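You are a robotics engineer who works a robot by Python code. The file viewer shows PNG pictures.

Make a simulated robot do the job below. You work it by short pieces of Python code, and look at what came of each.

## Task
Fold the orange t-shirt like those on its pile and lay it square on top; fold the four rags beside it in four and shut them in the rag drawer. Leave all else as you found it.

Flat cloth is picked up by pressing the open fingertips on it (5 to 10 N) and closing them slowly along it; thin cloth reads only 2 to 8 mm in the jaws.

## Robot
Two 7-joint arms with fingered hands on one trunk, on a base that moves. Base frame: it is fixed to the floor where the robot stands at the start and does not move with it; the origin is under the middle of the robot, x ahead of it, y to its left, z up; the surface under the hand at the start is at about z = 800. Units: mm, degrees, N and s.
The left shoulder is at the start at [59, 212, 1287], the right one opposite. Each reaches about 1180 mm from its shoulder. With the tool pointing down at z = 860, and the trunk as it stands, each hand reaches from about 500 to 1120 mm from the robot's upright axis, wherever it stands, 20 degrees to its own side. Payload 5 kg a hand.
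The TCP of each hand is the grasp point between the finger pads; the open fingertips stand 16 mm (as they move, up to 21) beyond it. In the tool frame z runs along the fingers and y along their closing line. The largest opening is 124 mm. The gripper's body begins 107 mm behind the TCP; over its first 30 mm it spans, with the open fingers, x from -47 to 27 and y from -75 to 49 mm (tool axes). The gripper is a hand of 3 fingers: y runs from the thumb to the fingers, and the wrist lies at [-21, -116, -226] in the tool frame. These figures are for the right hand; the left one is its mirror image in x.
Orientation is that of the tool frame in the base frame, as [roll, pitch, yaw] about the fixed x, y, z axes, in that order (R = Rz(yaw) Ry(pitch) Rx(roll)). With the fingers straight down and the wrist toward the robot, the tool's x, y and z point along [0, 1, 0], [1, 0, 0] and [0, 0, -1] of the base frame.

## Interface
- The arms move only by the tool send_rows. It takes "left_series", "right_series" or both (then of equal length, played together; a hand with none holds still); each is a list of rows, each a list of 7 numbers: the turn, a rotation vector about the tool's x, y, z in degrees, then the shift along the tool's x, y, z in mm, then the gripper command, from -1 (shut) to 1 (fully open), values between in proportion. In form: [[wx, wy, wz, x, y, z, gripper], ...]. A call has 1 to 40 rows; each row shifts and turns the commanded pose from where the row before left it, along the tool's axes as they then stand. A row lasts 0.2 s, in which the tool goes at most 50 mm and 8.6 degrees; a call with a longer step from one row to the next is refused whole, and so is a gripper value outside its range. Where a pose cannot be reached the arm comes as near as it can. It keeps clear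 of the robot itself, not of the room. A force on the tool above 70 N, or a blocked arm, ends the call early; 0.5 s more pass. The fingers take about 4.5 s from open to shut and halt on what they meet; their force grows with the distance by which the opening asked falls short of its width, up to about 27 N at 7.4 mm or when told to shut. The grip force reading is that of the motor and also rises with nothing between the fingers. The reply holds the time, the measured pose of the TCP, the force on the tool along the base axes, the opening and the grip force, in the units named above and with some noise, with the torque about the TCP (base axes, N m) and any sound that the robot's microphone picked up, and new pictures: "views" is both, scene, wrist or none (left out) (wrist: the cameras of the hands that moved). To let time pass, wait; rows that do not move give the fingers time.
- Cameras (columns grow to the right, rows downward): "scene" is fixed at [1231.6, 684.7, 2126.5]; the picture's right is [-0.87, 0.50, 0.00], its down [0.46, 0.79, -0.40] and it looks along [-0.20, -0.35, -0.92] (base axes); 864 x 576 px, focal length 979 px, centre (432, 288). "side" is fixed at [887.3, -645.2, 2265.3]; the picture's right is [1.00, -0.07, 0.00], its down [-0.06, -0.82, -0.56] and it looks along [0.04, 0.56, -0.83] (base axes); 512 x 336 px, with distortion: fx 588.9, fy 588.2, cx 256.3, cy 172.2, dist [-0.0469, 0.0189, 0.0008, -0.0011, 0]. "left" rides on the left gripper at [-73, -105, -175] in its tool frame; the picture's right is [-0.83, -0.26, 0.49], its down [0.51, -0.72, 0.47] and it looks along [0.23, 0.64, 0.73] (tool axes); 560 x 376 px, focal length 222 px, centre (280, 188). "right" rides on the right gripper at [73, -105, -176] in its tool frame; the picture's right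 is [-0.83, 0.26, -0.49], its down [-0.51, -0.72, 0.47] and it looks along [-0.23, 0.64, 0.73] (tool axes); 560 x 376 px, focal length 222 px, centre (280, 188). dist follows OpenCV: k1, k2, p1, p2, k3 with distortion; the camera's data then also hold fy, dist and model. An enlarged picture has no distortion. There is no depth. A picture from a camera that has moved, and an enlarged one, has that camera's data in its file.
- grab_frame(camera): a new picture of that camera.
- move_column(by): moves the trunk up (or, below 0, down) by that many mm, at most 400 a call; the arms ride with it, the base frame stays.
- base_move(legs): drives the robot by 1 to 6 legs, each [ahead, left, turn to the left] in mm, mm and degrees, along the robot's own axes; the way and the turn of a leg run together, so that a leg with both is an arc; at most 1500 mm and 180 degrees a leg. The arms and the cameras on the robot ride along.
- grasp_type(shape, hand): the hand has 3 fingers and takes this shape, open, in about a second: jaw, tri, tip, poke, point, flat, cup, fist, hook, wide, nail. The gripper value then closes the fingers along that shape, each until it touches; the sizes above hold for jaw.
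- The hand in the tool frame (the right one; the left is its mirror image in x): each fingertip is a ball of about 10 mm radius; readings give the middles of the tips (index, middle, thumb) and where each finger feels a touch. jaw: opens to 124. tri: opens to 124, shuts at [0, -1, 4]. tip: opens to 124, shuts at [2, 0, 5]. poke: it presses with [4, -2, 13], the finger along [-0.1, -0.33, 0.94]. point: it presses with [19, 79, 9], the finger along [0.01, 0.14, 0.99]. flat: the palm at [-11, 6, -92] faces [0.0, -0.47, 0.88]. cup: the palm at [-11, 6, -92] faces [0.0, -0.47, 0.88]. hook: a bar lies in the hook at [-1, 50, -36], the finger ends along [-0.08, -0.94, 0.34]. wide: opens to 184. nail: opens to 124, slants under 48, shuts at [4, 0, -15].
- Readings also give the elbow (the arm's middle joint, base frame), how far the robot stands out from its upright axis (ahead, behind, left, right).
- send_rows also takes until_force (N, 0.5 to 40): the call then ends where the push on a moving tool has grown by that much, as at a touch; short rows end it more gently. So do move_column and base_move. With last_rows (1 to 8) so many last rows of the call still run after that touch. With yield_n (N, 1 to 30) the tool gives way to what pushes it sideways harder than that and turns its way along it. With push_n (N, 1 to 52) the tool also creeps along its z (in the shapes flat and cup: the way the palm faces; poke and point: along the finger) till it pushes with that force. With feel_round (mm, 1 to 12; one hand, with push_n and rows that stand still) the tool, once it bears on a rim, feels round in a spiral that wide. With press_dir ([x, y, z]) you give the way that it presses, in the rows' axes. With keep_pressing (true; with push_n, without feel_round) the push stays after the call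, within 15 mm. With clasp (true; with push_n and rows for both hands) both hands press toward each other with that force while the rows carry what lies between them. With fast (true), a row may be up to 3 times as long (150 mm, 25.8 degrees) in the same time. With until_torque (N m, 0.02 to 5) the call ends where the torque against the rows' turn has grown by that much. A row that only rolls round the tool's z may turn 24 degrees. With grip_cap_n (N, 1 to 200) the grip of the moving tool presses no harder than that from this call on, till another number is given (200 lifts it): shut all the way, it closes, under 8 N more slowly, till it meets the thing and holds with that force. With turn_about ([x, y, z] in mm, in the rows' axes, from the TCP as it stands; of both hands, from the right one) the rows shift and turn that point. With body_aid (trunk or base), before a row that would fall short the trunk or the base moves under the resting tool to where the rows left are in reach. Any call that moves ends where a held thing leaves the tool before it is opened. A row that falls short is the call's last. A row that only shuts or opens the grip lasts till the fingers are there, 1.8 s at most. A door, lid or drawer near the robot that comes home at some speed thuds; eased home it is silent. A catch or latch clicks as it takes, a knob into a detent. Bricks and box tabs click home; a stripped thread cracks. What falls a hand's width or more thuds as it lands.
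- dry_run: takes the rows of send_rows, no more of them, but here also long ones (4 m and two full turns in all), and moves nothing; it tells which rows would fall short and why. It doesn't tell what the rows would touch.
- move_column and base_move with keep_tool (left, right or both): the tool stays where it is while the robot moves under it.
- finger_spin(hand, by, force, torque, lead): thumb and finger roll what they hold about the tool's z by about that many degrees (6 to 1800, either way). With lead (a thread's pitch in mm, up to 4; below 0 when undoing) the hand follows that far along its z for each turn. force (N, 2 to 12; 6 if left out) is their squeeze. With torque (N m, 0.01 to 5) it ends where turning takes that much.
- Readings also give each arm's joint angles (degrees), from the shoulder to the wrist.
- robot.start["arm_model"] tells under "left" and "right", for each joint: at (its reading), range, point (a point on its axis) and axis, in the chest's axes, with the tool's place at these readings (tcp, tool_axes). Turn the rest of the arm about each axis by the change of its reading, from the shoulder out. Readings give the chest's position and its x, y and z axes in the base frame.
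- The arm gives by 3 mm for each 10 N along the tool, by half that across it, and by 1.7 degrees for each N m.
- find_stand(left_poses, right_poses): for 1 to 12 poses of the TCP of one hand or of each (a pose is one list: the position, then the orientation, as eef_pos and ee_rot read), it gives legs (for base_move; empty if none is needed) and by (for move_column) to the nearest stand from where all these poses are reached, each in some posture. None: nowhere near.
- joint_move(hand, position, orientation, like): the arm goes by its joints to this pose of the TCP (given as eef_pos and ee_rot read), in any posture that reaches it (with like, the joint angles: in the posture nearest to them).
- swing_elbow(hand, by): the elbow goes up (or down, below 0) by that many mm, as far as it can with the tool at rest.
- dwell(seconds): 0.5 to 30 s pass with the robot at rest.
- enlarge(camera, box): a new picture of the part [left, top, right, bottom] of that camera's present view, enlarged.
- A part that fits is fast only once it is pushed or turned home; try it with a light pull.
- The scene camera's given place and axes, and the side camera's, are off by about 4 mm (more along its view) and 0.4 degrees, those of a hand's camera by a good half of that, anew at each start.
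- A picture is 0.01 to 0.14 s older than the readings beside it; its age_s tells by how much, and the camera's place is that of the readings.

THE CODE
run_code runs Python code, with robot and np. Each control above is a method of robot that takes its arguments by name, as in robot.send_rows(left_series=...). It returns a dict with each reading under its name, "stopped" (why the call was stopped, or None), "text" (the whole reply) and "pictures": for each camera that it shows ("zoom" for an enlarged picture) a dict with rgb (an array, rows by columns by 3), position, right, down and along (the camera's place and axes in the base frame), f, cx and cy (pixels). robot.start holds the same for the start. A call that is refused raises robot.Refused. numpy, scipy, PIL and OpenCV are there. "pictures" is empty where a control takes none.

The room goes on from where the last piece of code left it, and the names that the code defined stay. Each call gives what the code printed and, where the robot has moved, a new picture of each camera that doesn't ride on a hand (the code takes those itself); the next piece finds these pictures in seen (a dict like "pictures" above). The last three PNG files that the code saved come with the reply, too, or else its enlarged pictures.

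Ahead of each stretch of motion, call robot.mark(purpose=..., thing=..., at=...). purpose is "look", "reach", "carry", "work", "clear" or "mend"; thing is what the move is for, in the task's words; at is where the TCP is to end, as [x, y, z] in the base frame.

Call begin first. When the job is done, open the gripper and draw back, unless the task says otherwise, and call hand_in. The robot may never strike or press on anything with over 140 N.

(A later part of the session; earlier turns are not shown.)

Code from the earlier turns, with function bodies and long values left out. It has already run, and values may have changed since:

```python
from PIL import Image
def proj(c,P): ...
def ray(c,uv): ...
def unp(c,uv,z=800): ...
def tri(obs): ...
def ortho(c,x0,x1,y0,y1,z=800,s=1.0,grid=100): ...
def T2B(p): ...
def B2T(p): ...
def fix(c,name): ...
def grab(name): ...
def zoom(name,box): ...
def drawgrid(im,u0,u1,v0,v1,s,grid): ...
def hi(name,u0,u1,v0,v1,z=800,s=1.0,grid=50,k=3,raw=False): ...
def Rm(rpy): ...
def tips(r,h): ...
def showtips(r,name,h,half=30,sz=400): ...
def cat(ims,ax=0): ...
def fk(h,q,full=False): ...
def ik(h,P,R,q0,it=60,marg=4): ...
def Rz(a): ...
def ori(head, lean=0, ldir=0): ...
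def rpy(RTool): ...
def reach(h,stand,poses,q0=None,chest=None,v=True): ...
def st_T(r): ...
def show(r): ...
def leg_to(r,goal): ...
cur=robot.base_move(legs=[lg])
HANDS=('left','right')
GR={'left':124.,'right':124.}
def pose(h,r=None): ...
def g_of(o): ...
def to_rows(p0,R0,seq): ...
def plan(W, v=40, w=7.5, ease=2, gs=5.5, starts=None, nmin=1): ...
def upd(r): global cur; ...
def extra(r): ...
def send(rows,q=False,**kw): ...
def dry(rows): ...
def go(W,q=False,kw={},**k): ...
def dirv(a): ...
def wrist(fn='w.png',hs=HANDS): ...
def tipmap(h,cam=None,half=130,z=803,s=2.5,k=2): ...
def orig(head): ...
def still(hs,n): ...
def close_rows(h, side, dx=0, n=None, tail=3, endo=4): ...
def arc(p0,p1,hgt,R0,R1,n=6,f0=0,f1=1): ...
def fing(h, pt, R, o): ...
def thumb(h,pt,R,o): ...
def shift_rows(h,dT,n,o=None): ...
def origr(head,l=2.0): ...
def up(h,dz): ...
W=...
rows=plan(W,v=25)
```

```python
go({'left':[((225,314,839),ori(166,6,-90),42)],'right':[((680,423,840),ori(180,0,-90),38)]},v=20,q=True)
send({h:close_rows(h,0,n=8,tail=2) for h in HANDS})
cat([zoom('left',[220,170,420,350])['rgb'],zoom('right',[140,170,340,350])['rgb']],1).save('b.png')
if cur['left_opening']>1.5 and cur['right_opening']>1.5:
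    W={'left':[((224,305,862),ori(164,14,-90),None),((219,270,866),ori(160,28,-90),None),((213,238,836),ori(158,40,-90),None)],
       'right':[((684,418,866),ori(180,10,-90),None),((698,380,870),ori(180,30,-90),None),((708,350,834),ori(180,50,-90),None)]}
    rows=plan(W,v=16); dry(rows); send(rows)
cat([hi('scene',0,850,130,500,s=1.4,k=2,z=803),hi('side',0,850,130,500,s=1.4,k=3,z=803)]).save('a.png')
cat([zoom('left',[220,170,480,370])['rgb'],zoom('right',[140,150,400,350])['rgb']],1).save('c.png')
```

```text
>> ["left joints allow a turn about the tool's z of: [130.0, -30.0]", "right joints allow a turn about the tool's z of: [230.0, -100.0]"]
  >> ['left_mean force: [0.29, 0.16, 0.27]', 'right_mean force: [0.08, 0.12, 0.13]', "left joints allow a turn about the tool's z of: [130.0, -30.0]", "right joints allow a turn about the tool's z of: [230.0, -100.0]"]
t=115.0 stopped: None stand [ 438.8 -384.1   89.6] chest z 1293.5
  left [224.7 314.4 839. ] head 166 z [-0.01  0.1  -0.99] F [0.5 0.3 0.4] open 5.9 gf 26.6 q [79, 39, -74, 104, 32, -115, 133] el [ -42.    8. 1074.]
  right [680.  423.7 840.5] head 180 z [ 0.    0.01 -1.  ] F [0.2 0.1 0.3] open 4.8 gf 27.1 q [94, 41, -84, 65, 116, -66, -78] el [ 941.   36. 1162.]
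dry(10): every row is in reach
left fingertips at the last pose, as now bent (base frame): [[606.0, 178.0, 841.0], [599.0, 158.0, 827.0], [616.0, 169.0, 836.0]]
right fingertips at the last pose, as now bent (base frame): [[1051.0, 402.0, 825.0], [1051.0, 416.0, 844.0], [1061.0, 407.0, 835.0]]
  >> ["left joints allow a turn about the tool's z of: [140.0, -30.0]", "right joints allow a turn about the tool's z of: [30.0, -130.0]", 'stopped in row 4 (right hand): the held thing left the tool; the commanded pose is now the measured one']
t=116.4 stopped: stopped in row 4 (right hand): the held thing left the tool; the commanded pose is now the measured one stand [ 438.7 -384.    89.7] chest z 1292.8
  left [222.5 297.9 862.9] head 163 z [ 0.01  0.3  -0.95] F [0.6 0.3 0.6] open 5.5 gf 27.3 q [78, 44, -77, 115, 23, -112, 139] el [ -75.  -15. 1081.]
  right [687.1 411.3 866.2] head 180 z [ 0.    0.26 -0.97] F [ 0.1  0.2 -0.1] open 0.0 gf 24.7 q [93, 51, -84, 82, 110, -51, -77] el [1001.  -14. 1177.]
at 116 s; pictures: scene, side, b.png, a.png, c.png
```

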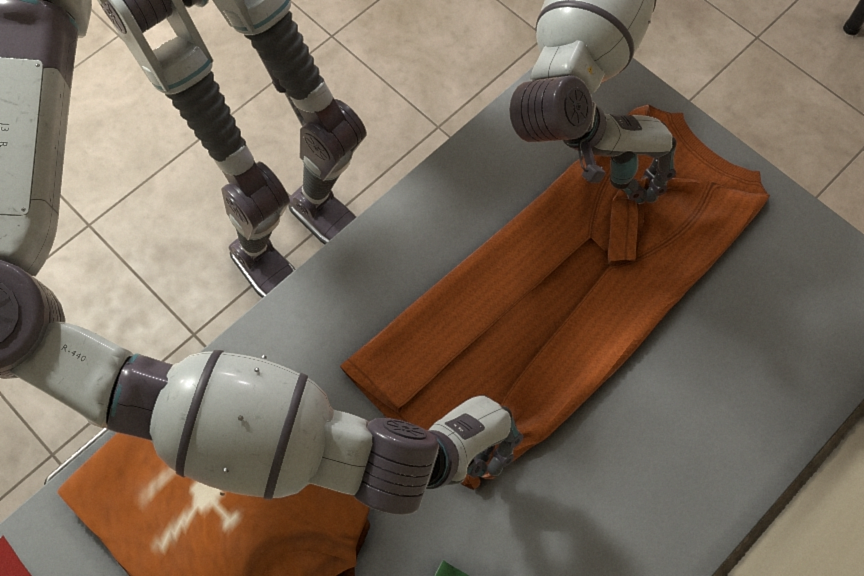

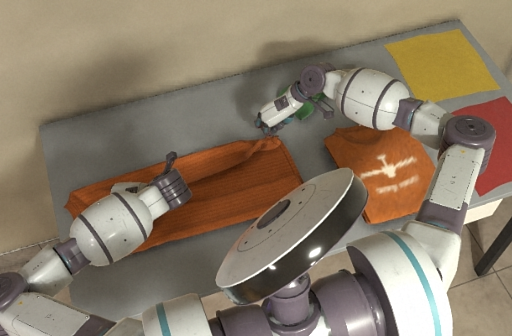

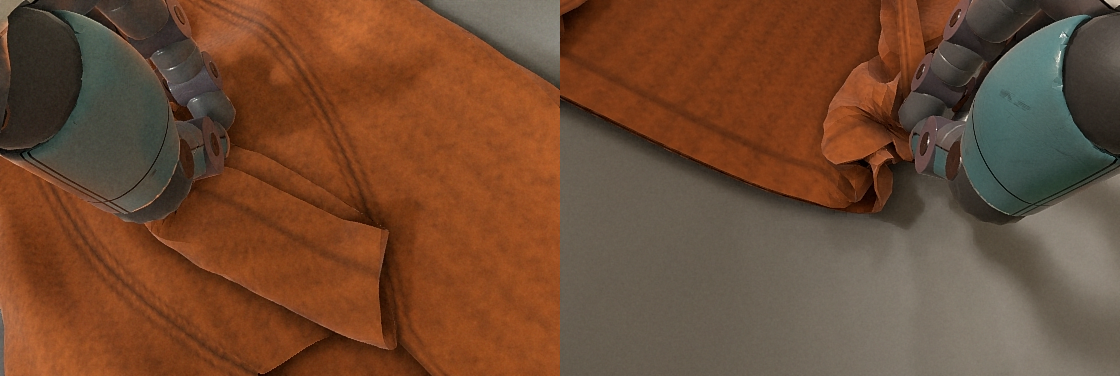

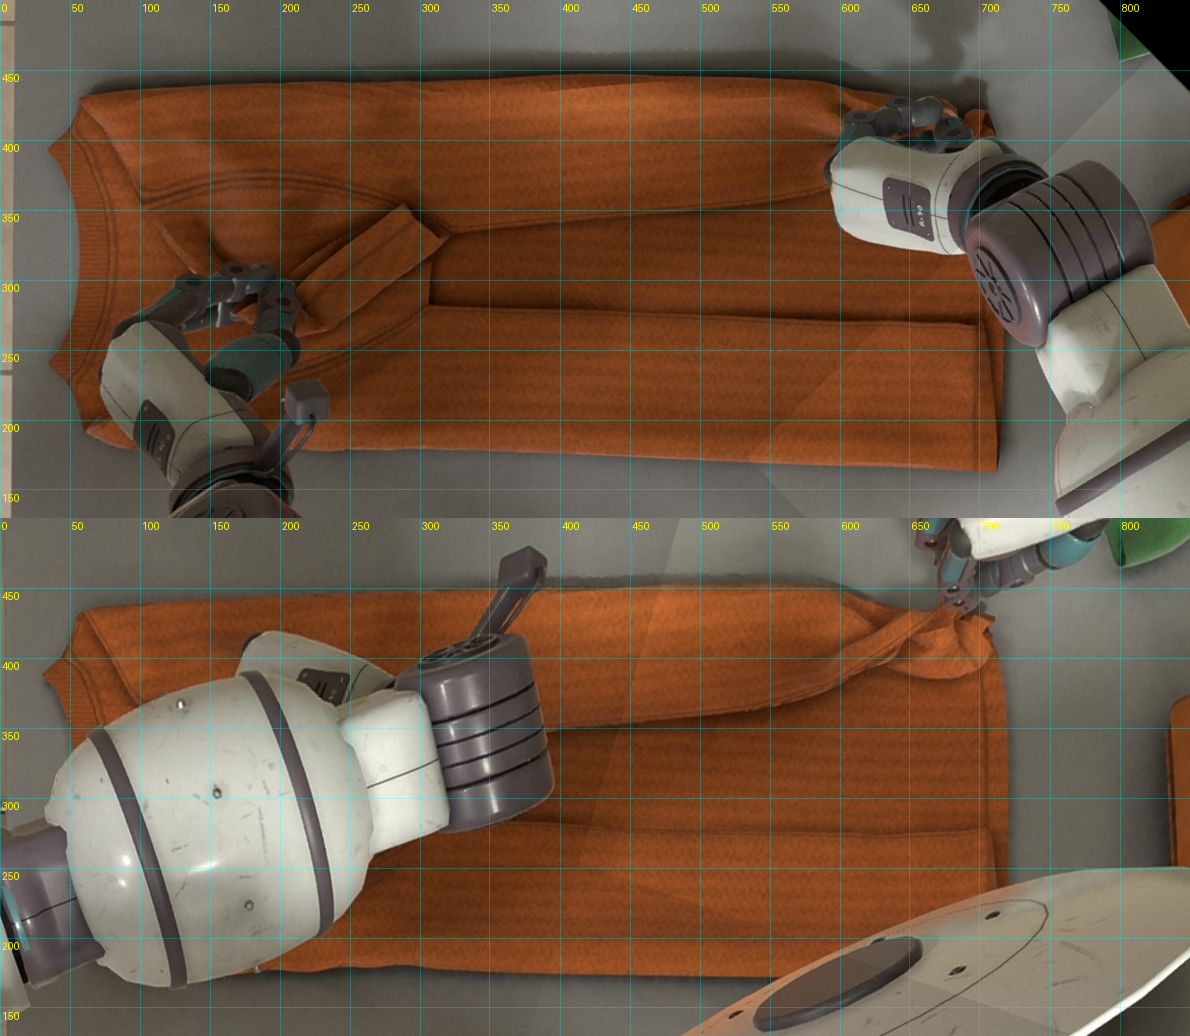

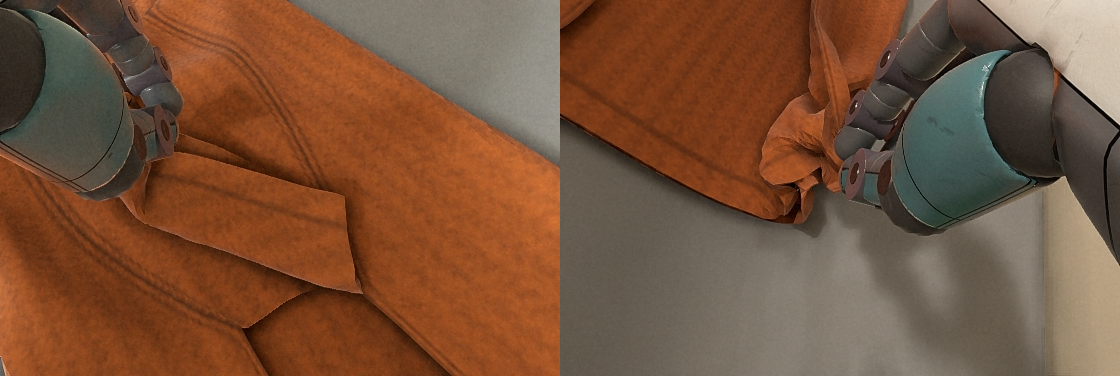

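```python
go({'left':[((219,268,864),ori(160,26,-90),None),((213,238,834),ori(158,32,-90),None)]},v=16)
cat([cat([hi('right',600,760,330,470,z=825,s=4,k=4),hi('side',600,760,330,470,z=825,s=4,k=6)],1),
     cat([hi('scene',600,760,330,470,z=825,s=4,k=6),zoom('left',[220,170,480,370])['rgb']],1)]).save('a.png')
hi('scene',0,850,130,500,s=1.4,k=2,z=803).save('b.png')
print(B2T(grab('right')['position']))
```

```text
>> ["left joints allow a turn about the tool's z of: [150.0, -20.0]"]
t=118.4 stopped: None stand [ 438.8 -384.1   89.6] chest z 1292.8
  left [213.2 237.1 834.7] head 161 z [ 0.    0.53 -0.85] F [0.9 0.5 1.7] open 3.5 gf 26.9 q [72, 49, -85, 124, 2, -110, 149] el [-107.  -64. 1063.]
  right [687.4 410.1 867.1] head 180 z [ 0.    0.26 -0.97] F [ 0.3 -0.2 -0.1] open 0.0 gf 26.9 q [93, 51, -84, 82, 110, -51, -77] el [1001.  -14. 1177.]
[ 791.45095469  294.08039092 1018.9       ]
at 119 s; pictures: scene, side, a.png, b.png
```

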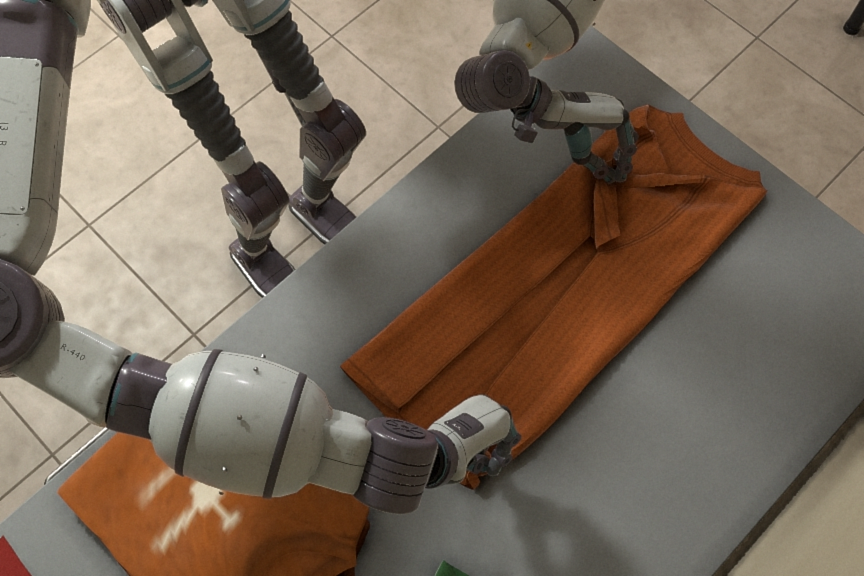

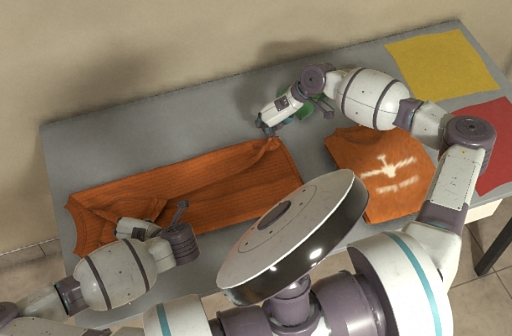

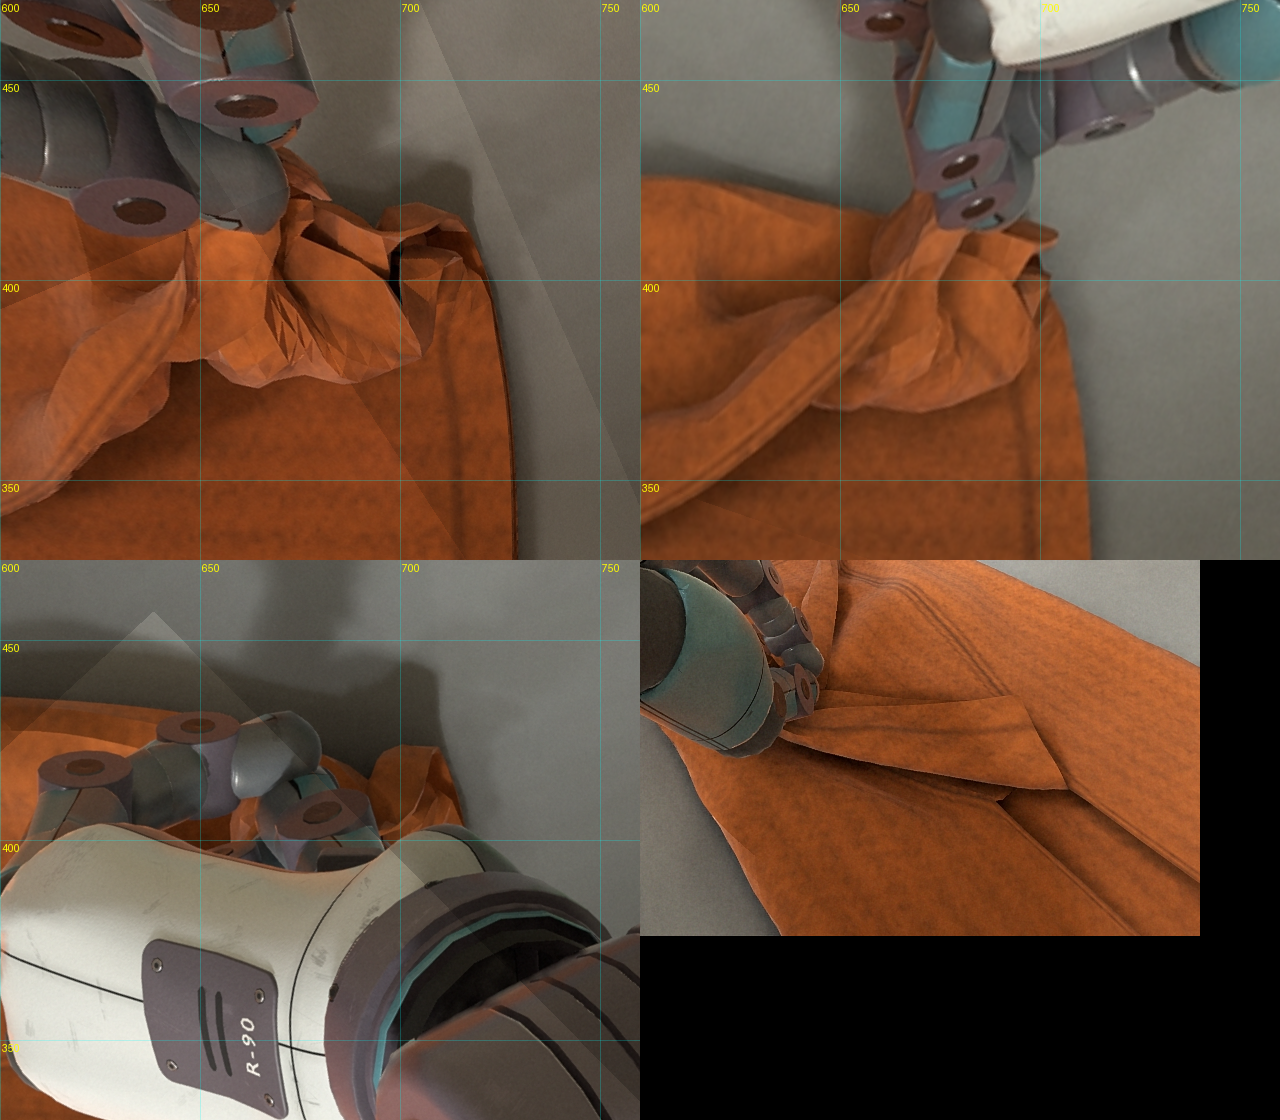

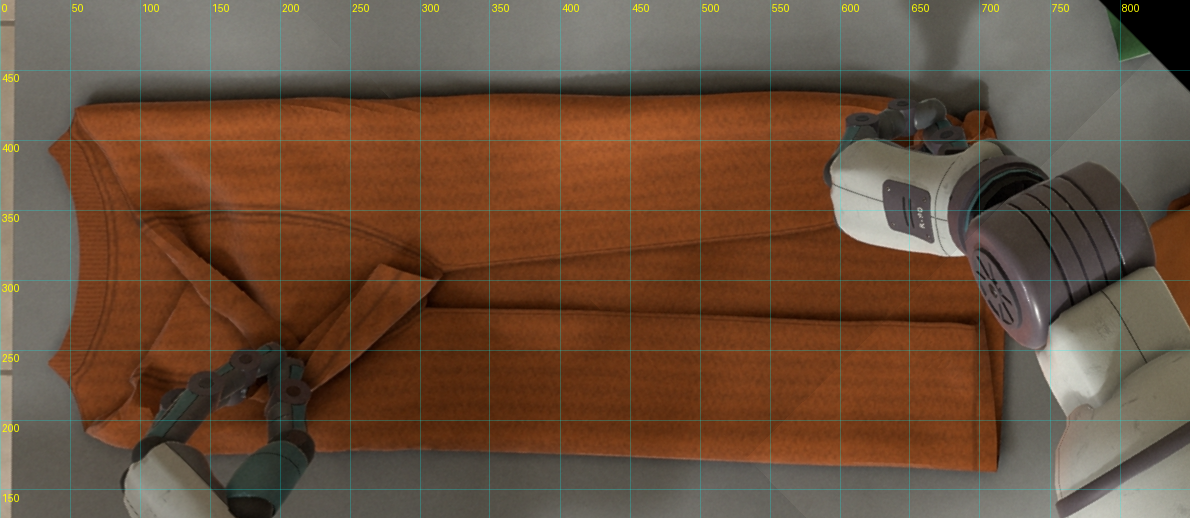

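```python
robot.mark(purpose='mend',thing='orange t-shirt',at=list(T2B((676,417,830)).round()))
GR['right']=0
go({'right':[((679,417,862),ori(168,4,-90),32),((676,417,830),ori(162),38)]},v=16,q=True)
a=zoom('right',[170,190,340,330])['rgb']
send({'right':close_rows('right',0,n=8,tail=2)})
cat([a,zoom('right',[170,190,340,330])['rgb'],zoom('side',[235,115,300,165])['rgb']],1).save('a.png')
print(cur['right_fingertips'])
```

```text
>> ["right joints allow a turn about the tool's z of: [210.0, -120.0]"]
  >> ['left_mean force: [0.84, 1.03, 1.47]', 'right_mean force: [0.28, -0.06, 0.01]', "right joints allow a turn about the tool's z of: [210.0, -120.0]"]
t=123.9 stopped: None stand [ 438.8 -384.1   89.6] chest z 1293.1
  left [213.3 237.1 834.7] head 161 z [ 0.    0.53 -0.85] F [1.1 0.6 1.8] open 3.5 gf 26.1 q [72, 49, -85, 124, 2, -110, 149] el [-107.  -64. 1063.]
  right [676.  416.6 830.1] head 162 z [ 0. -0. -1.] F [ 0.  -0.2  0. ] open 5.9 gf 26.9 q [93, 46, -86, 74, 111, -52, -57] el [ 971.   12. 1166.]
[[9.2, 13.4, 5.5], [-15.2, 6.6, 0.9], [0.3, -2.7, -0.3]]
at 124 s; pictures: scene, side, a.png
```

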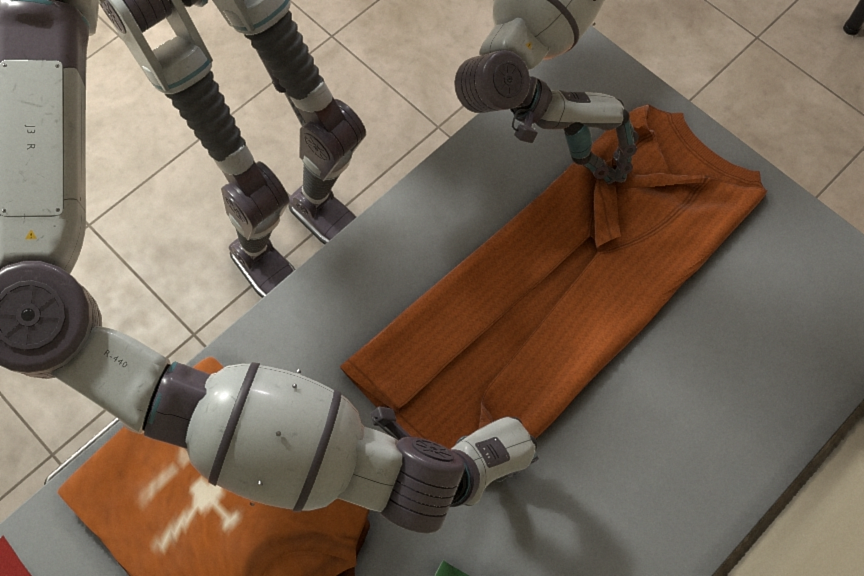

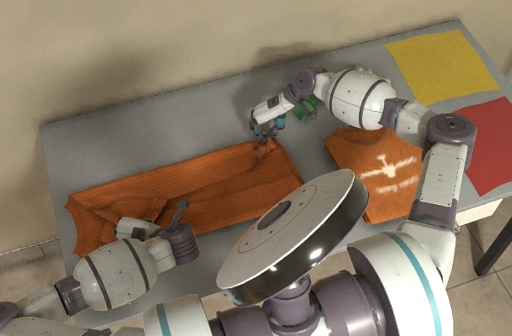

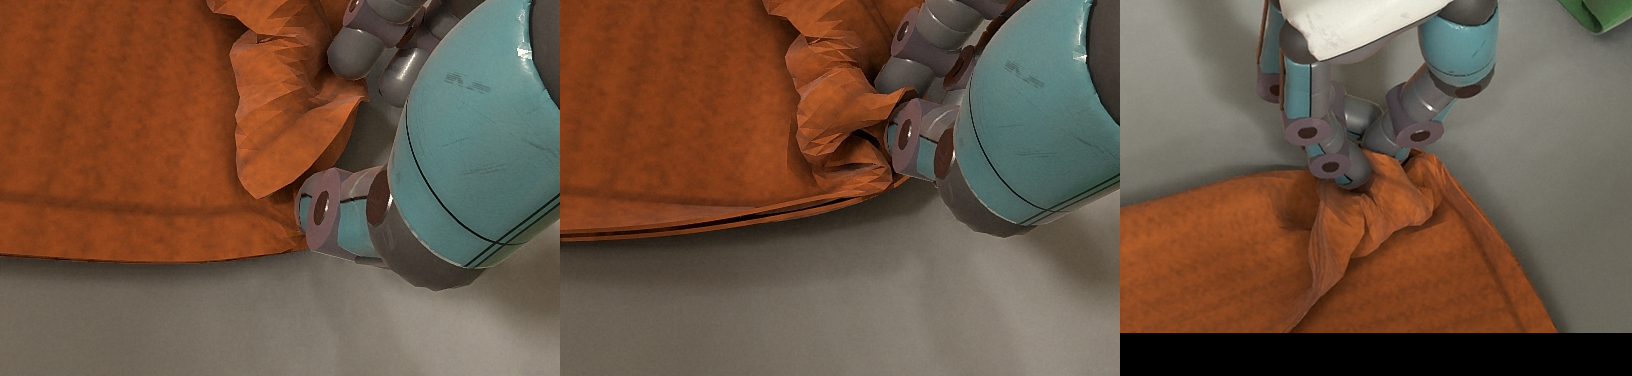

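```python
W={'left':[((214,265,885),ori(158,26,-90),None),((215,345,950),ori(152,14,-90),None),((216,455,968),ori(148,4,-90),None)],
   'right':[((680,421,848),None,None),((690,440,868),None,None),((698,462,880),None,None)]}
rows=plan(W,v=28); dry(rows); send(rows)
cat([zoom('right',[150,170,370,350])['rgb'],zoom('side',[225,105,310,175])['rgb']],1).save('a.png')
cat([hi('scene',0,850,130,540,s=1.4,k=2,z=803),hi('side',0,850,130,540,s=1.4,k=3,z=803)]).save('b.png')
```

```text
dry(12): every row is in reach
left fingertips at the last pose, as now bent (base frame): [[552.0, 390.0, 965.0], [543.0, 367.0, 965.0], [561.0, 379.0, 967.0]]
right fingertips at the last pose, as now bent (base frame): [[1008.0, 504.0, 875.0], [1016.0, 528.0, 879.0], [1023.0, 513.0, 880.0]]
  >> ["left joints allow a turn about the tool's z of: [260.0, -70.0]", "right joints allow a turn about the tool's z of: [220.0, -80.0]"]
t=127.0 stopped: None stand [ 438.8 -384.1   89.7] chest z 1293.1
  left [215.1 455.4 967.5] head 149 z [-0.    0.07 -1.  ] F [0.3 0.1 0.1] open 3.5 gf 27.3 q [94, 36, -74, 91, 36, -104, 105] el [ -24.   64. 1164.]
  right [697.7 462.1 879.8] head 162 z [ 0. -0. -1.] F [-0.1  0.  -0.2] open 2.4 gf 26.9 q [97, 43, -84, 66, 113, -59, -61] el [ 953.   34. 1184.]
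at 128 s; pictures: scene, side, a.png, b.png
```

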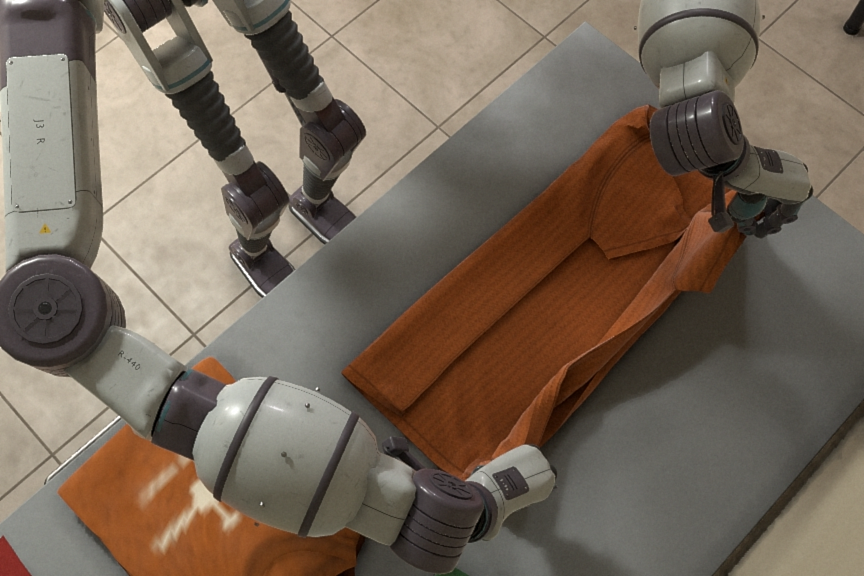

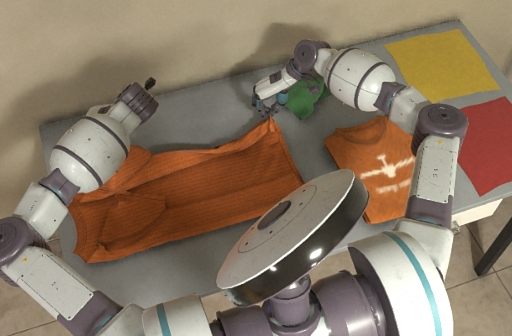

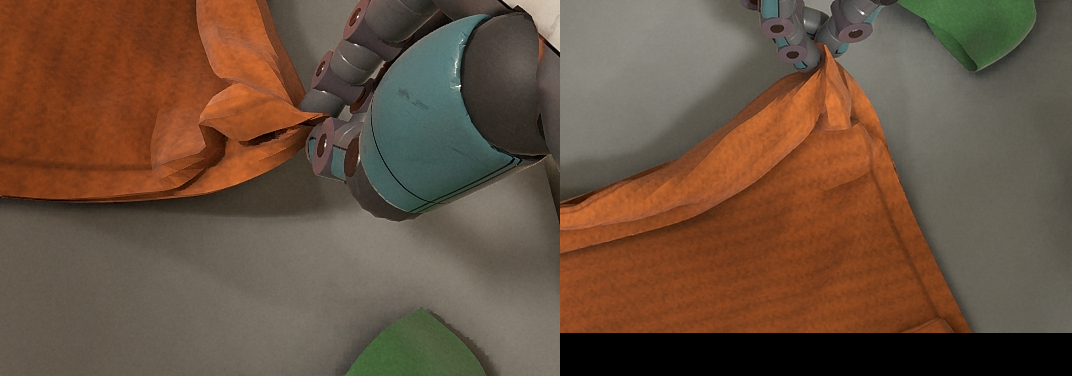

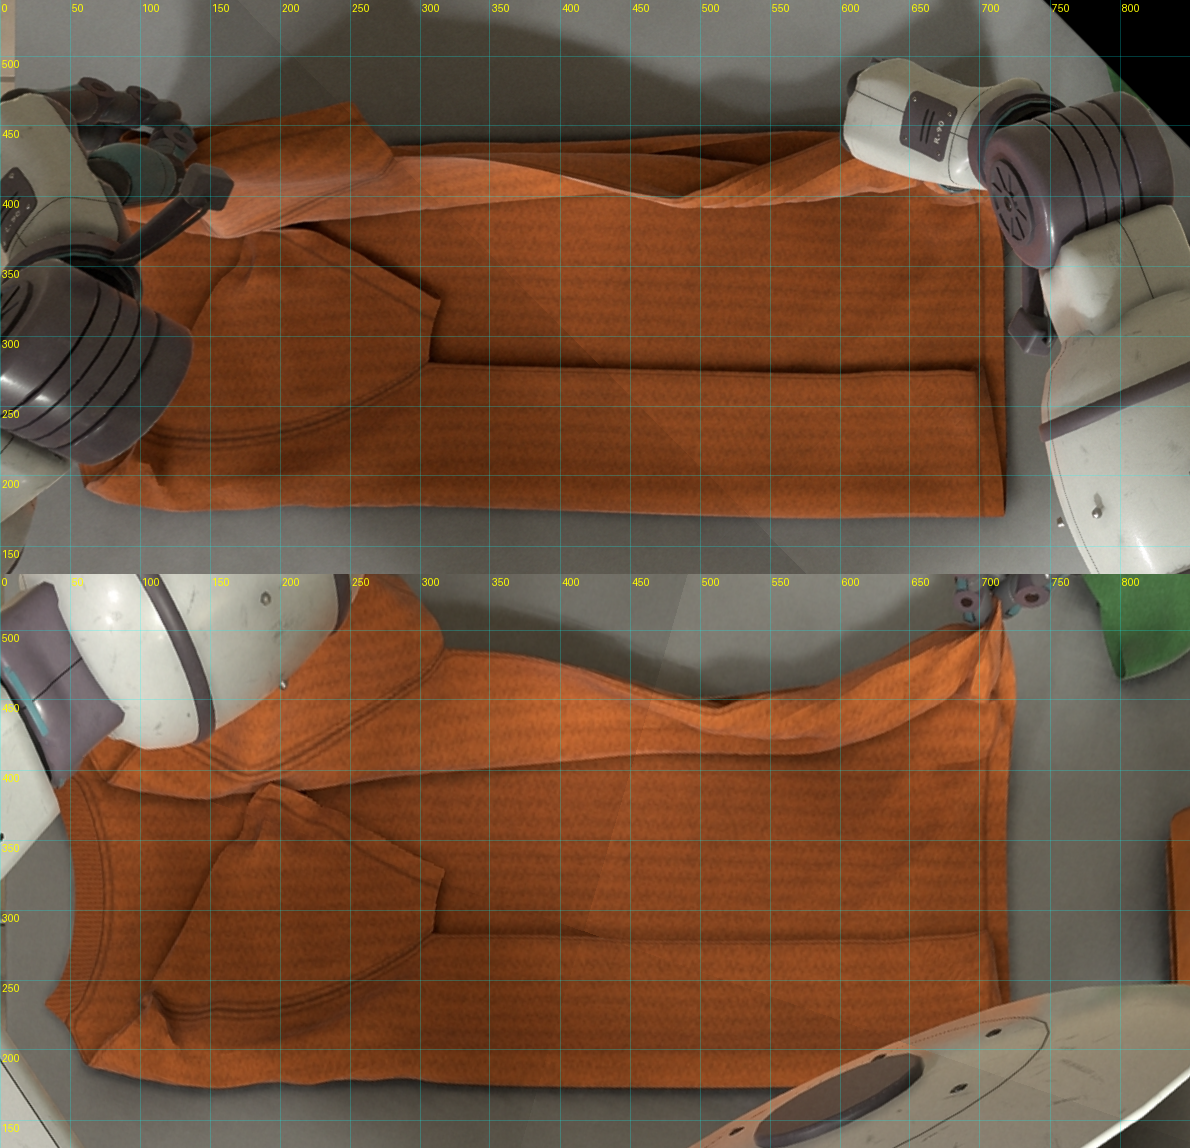

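```python
cat([zoom('right',[195,215,290,280])['rgb'],zoom('side',[245,112,290,142])['rgb']],1).save('a.png')
Image.fromarray(zoom('right',[130,0,400,260])['rgb']).save('b.png')
```

```text
at 128 s; pictures: a.png, b.png
```

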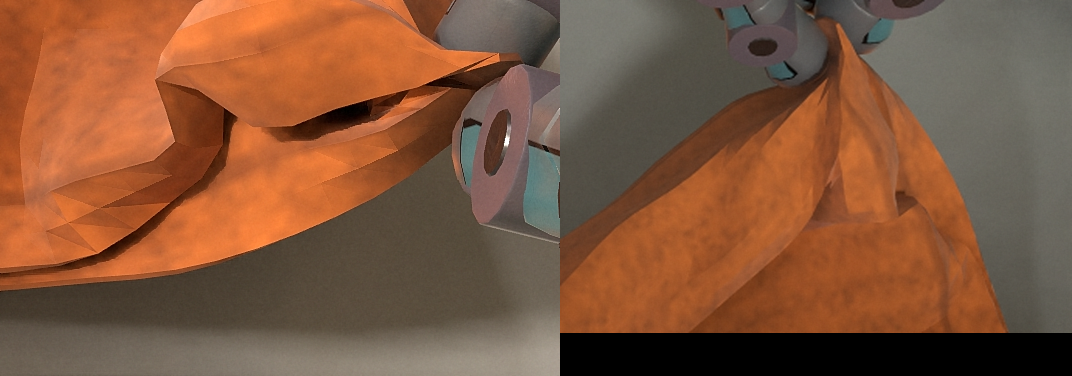

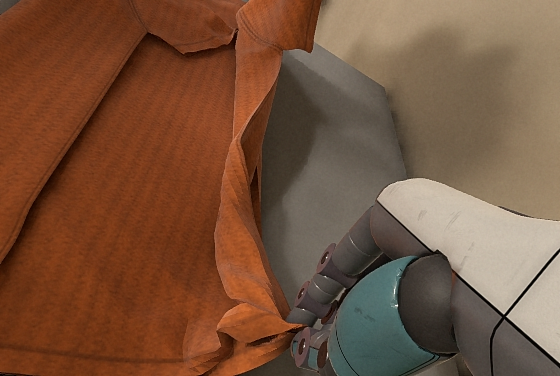

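```python
W={'left':[((216,490,988),None,None),((216,535,952),None,None)],
   'right':[((702,474,868),None,None),((705,488,850),None,None)]}
go(W,v=20,q=True)
im1=hi('side',0,850,130,600,s=1.2,k=3,z=803)
W={'left':[((216,460,968),ori(150,8,-90),None),((216,350,935),ori(154,20,-90),None),((215,290,868),ori(158,30,-90),None)],
   'right':[((705,462,858),ori(165,12,-90),None),((706,430,857),ori(170,28,-90),None),((707,410,840),ori(174,42,-90),None)]}
rows=plan(W,v=26); dry(rows); send(rows)
cat([zoom('right',[150,170,370,350])['rgb'],zoom('left',[220,170,480,370])['rgb']],1).save('a.png')
cat([im1,hi('scene',0,850,130,500,s=1.4,k=2,z=803),hi('side',0,850,130,500,s=1.4,k=3,z=803)]).save('b.png')
```

```text
>> ["left joints allow a turn about the tool's z of: [170.0, -70.0]", "right joints allow a turn about the tool's z of: [210.0, -40.0]"]
dry(13): every row is in reach
left fingertips at the last pose, as now bent (base frame): [[593.0, 230.0, 869.0], [587.0, 208.0, 859.0], [604.0, 221.0, 866.0]]
right fingertips at the last pose, as now bent (base frame): [[1031.0, 461.0, 832.0], [1036.0, 477.0, 849.0], [1045.0, 467.0, 841.0]]
  >> ["left joints allow a turn about the tool's z of: [150.0, -30.0]", "right joints allow a turn about the tool's z of: [10.0, -210.0]"]
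t=133.3 stopped: None stand [ 438.8 -384.1   89.6] chest z 1292.7
  left [214.4 290.2 867.1] head 160 z [ 0.    0.5  -0.87] F [0.7 0.6 1.2] open 3.5 gf 27.5 q [76, 47, -82, 120, 9, -108, 143] el [ -97.  -39. 1080.]
  right [706.5 410.6 840.3] head 176 z [-0.    0.67 -0.74] F [-0.1  0.1  0. ] open 2.4 gf 27.0 q [82, 60, -82, 95, 98, -18, -82] el [1048.  -91. 1151.]
at 133 s; pictures: scene, side, a.png, b.png
```

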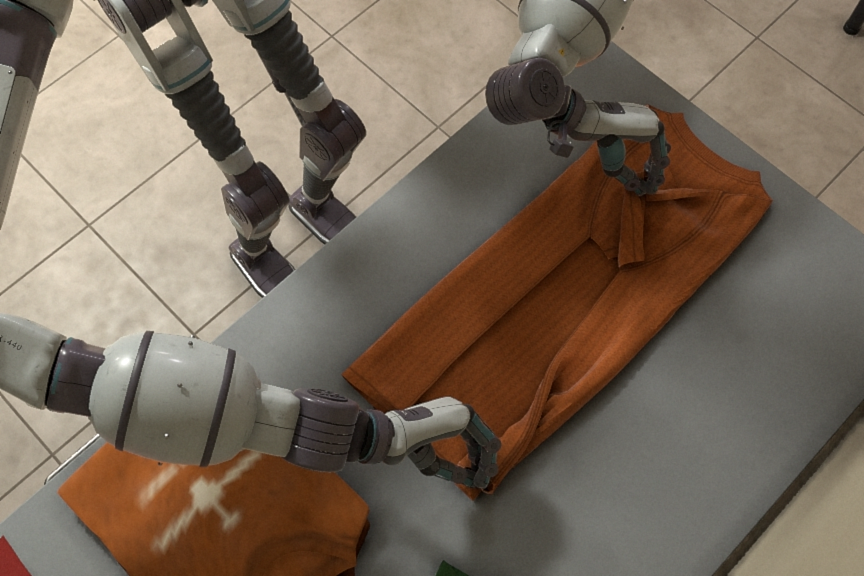

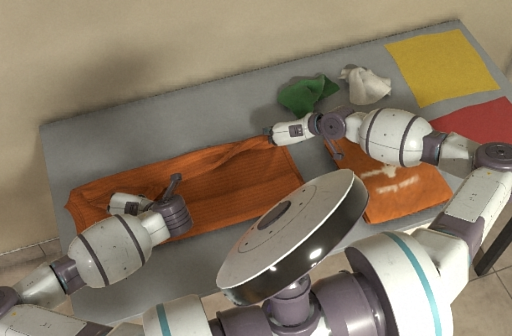

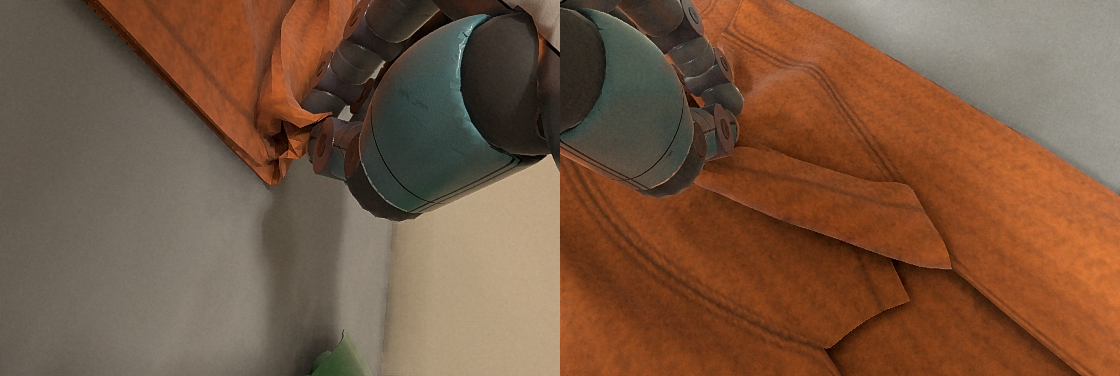

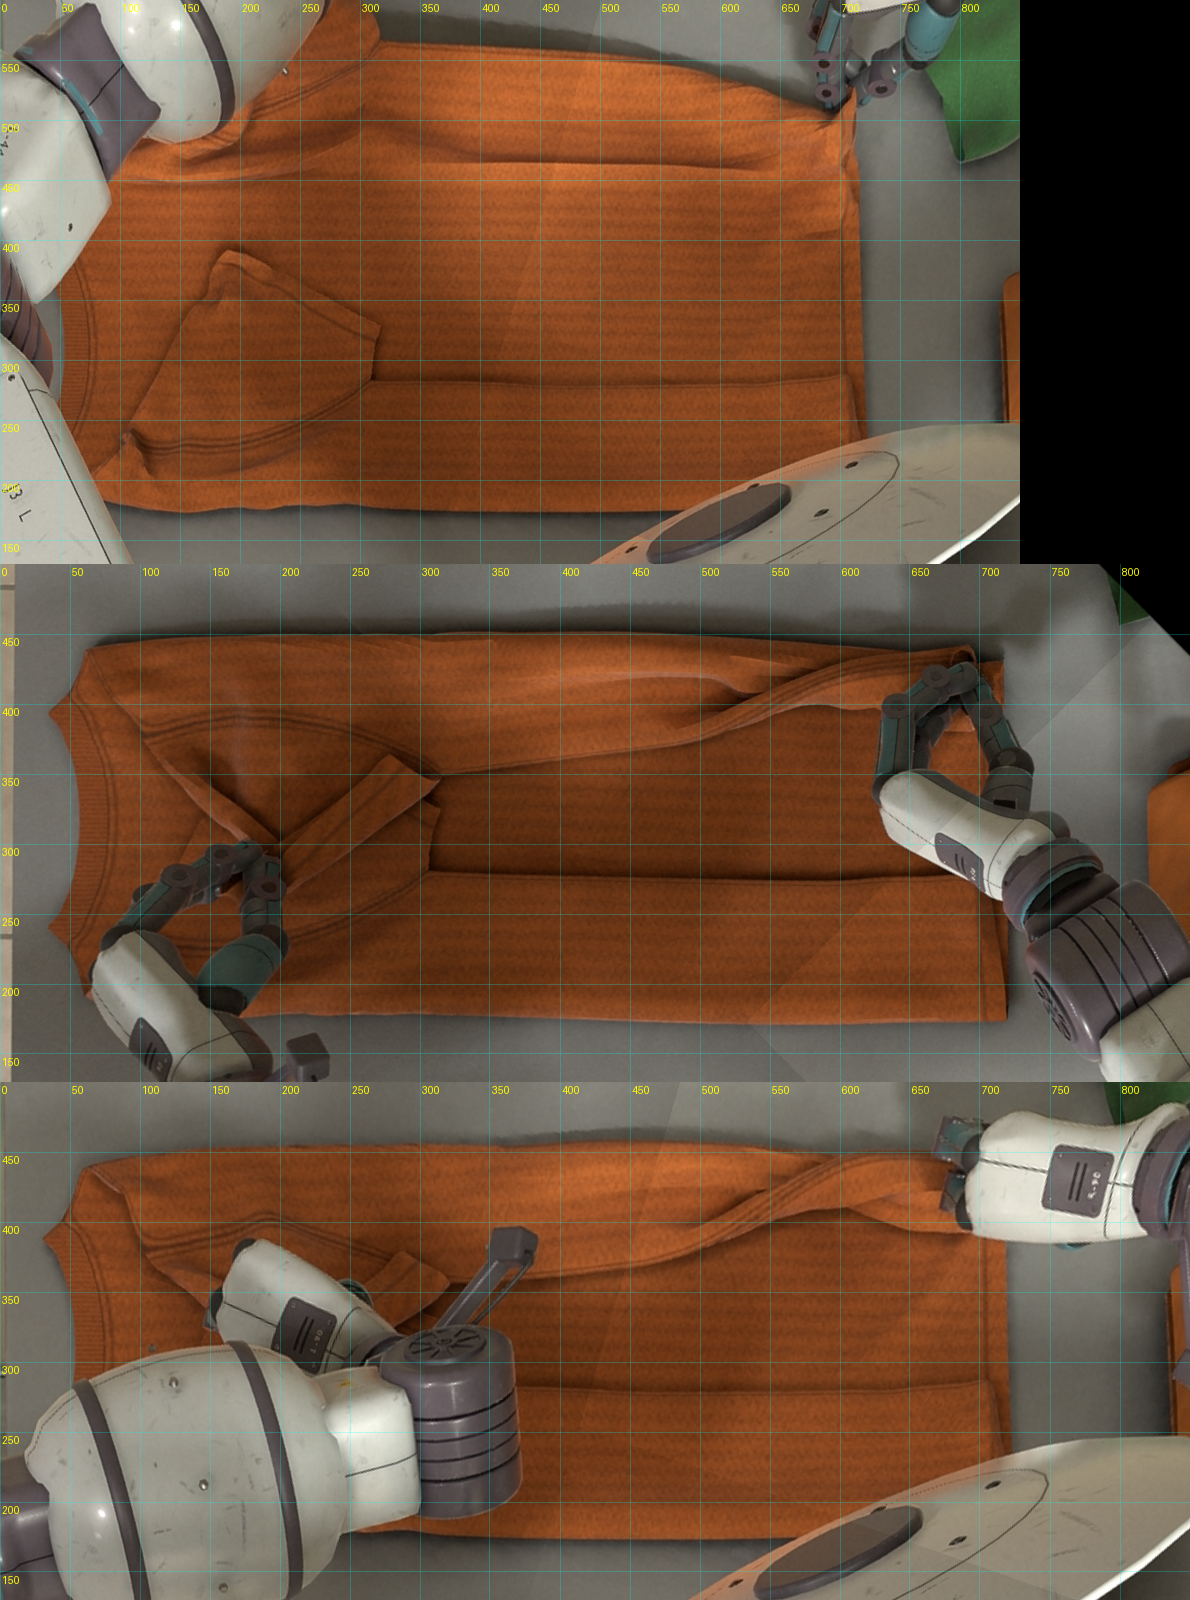

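```python
go({'left':[((214,276,834),ori(158,32,-90),None)],'right':[((708,394,830),ori(176,50,-90),None)]},v=16,q=True)
GR['left']=GR['right']=0
go({'left':[((214,276,835),None,22),((212,262,856),ori(155,24,-90),40)],
    'right':[((709,392,831),None,24),((700,388,866),ori(178,32,-90),44)]},v=18,ease=1)
cat([zoom('right',[120,100,380,350])['rgb'],zoom('left',[220,170,480,370])['rgb']],1).save('a.png')
cat([hi('scene',0,850,130,500,s=1.4,k=2,z=803),hi('side',0,850,130,500,s=1.4,k=3,z=803)]).save('b.png')
```

```text
>> ["left joints allow a turn about the tool's z of: [160.0, -30.0]", "right joints allow a turn about the tool's z of: [0.0, -210.0]"]
  >> ["left joints allow a turn about the tool's z of: [140.0, -30.0]", "right joints allow a turn about the tool's z of: [20.0, -190.0]"]
t=138.1 stopped: None stand [ 438.8 -384.1   89.6] chest z 1293.2
  left [212.4 262.7 855.2] head 157 z [ 0.    0.41 -0.91] F [0.6 0.8 1. ] open 37.8 gf 0.0 q [76, 48, -83, 122, 13, -109, 140] el [-105.  -45. 1085.]
  right [700.1 387.4 865.7] head 178 z [ 0.    0.53 -0.85] F [ 0.3  0.1 -0.2] open 42.9 gf 0.1 q [88, 60, -84, 97, 99, -31, -76] el [1049.  -80. 1176.]
at 138 s; pictures: scene, side, a.png, b.png
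```

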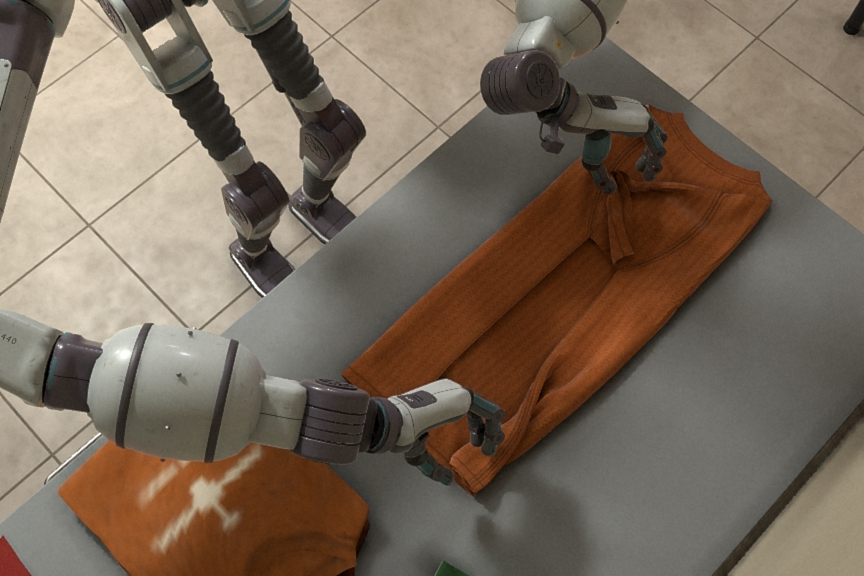

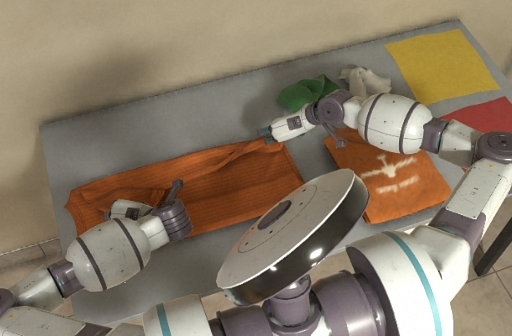

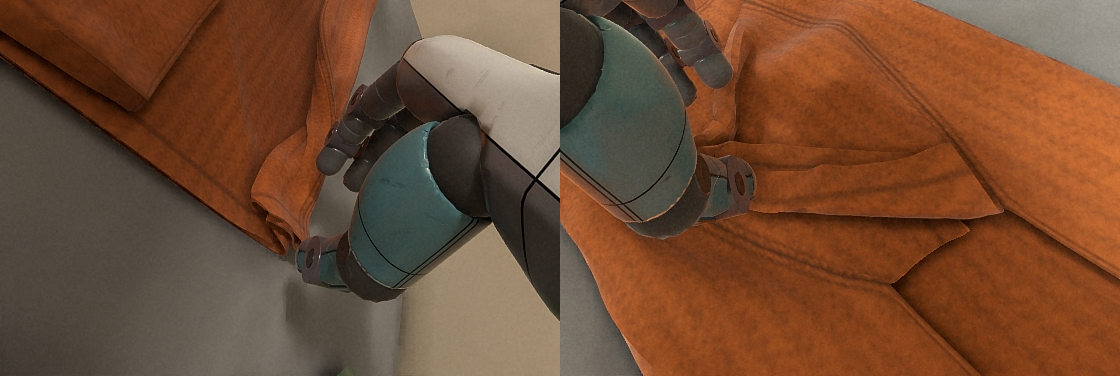

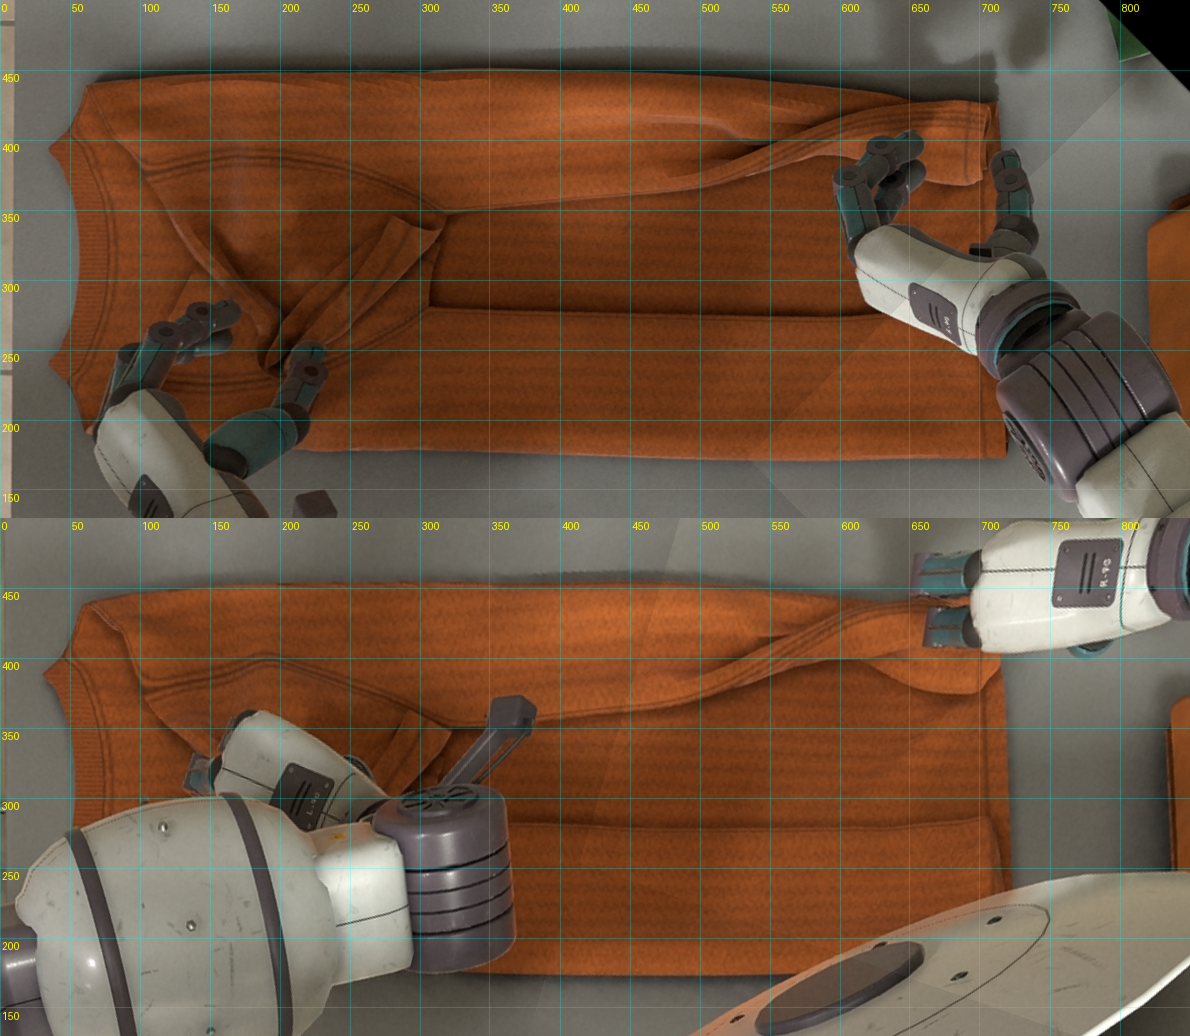

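```python
robot.mark(purpose='work',thing='orange t-shirt',at=list(T2B((680,355,830)).round()))
R_=ori(180,12,-90)
go({'right':[((682,435,872),ori(180,20,-90),34),((674,456,850),R_,30),((674,452,833),R_,30),((675,420,832),R_,30),((677,385,830),R_,30)]},v=16,ease=1)
cat([zoom('right',[120,130,380,350])['rgb'],hi('side',500,800,280,500,s=2,k=5,z=810),hi('scene',500,800,280,500,s=2,k=5,z=810)],1).save('a.png')
```

```text
>> ["right joints allow a turn about the tool's z of: [30.0, -130.0]"]
t=140.9 stopped: None stand [ 438.8 -384.1   89.7] chest z 1292.3
  left [212.5 262.3 855.6] head 157 z [-0.    0.41 -0.91] F [0.3 0.4 1. ] open 38.1 gf 0.0 q [77, 48, -82, 122, 13, -109, 140] el [-105.  -45. 1084.]
  right [677.2 385.1 830.2] head 180 z [-0.    0.21 -0.98] F [0.1 0.3 0.1] open 30.1 gf 0.2 q [90, 50, -84, 83, 109, -51, -76] el [1000.  -19. 1161.]
at 141 s; pictures: scene, side, a.png
```

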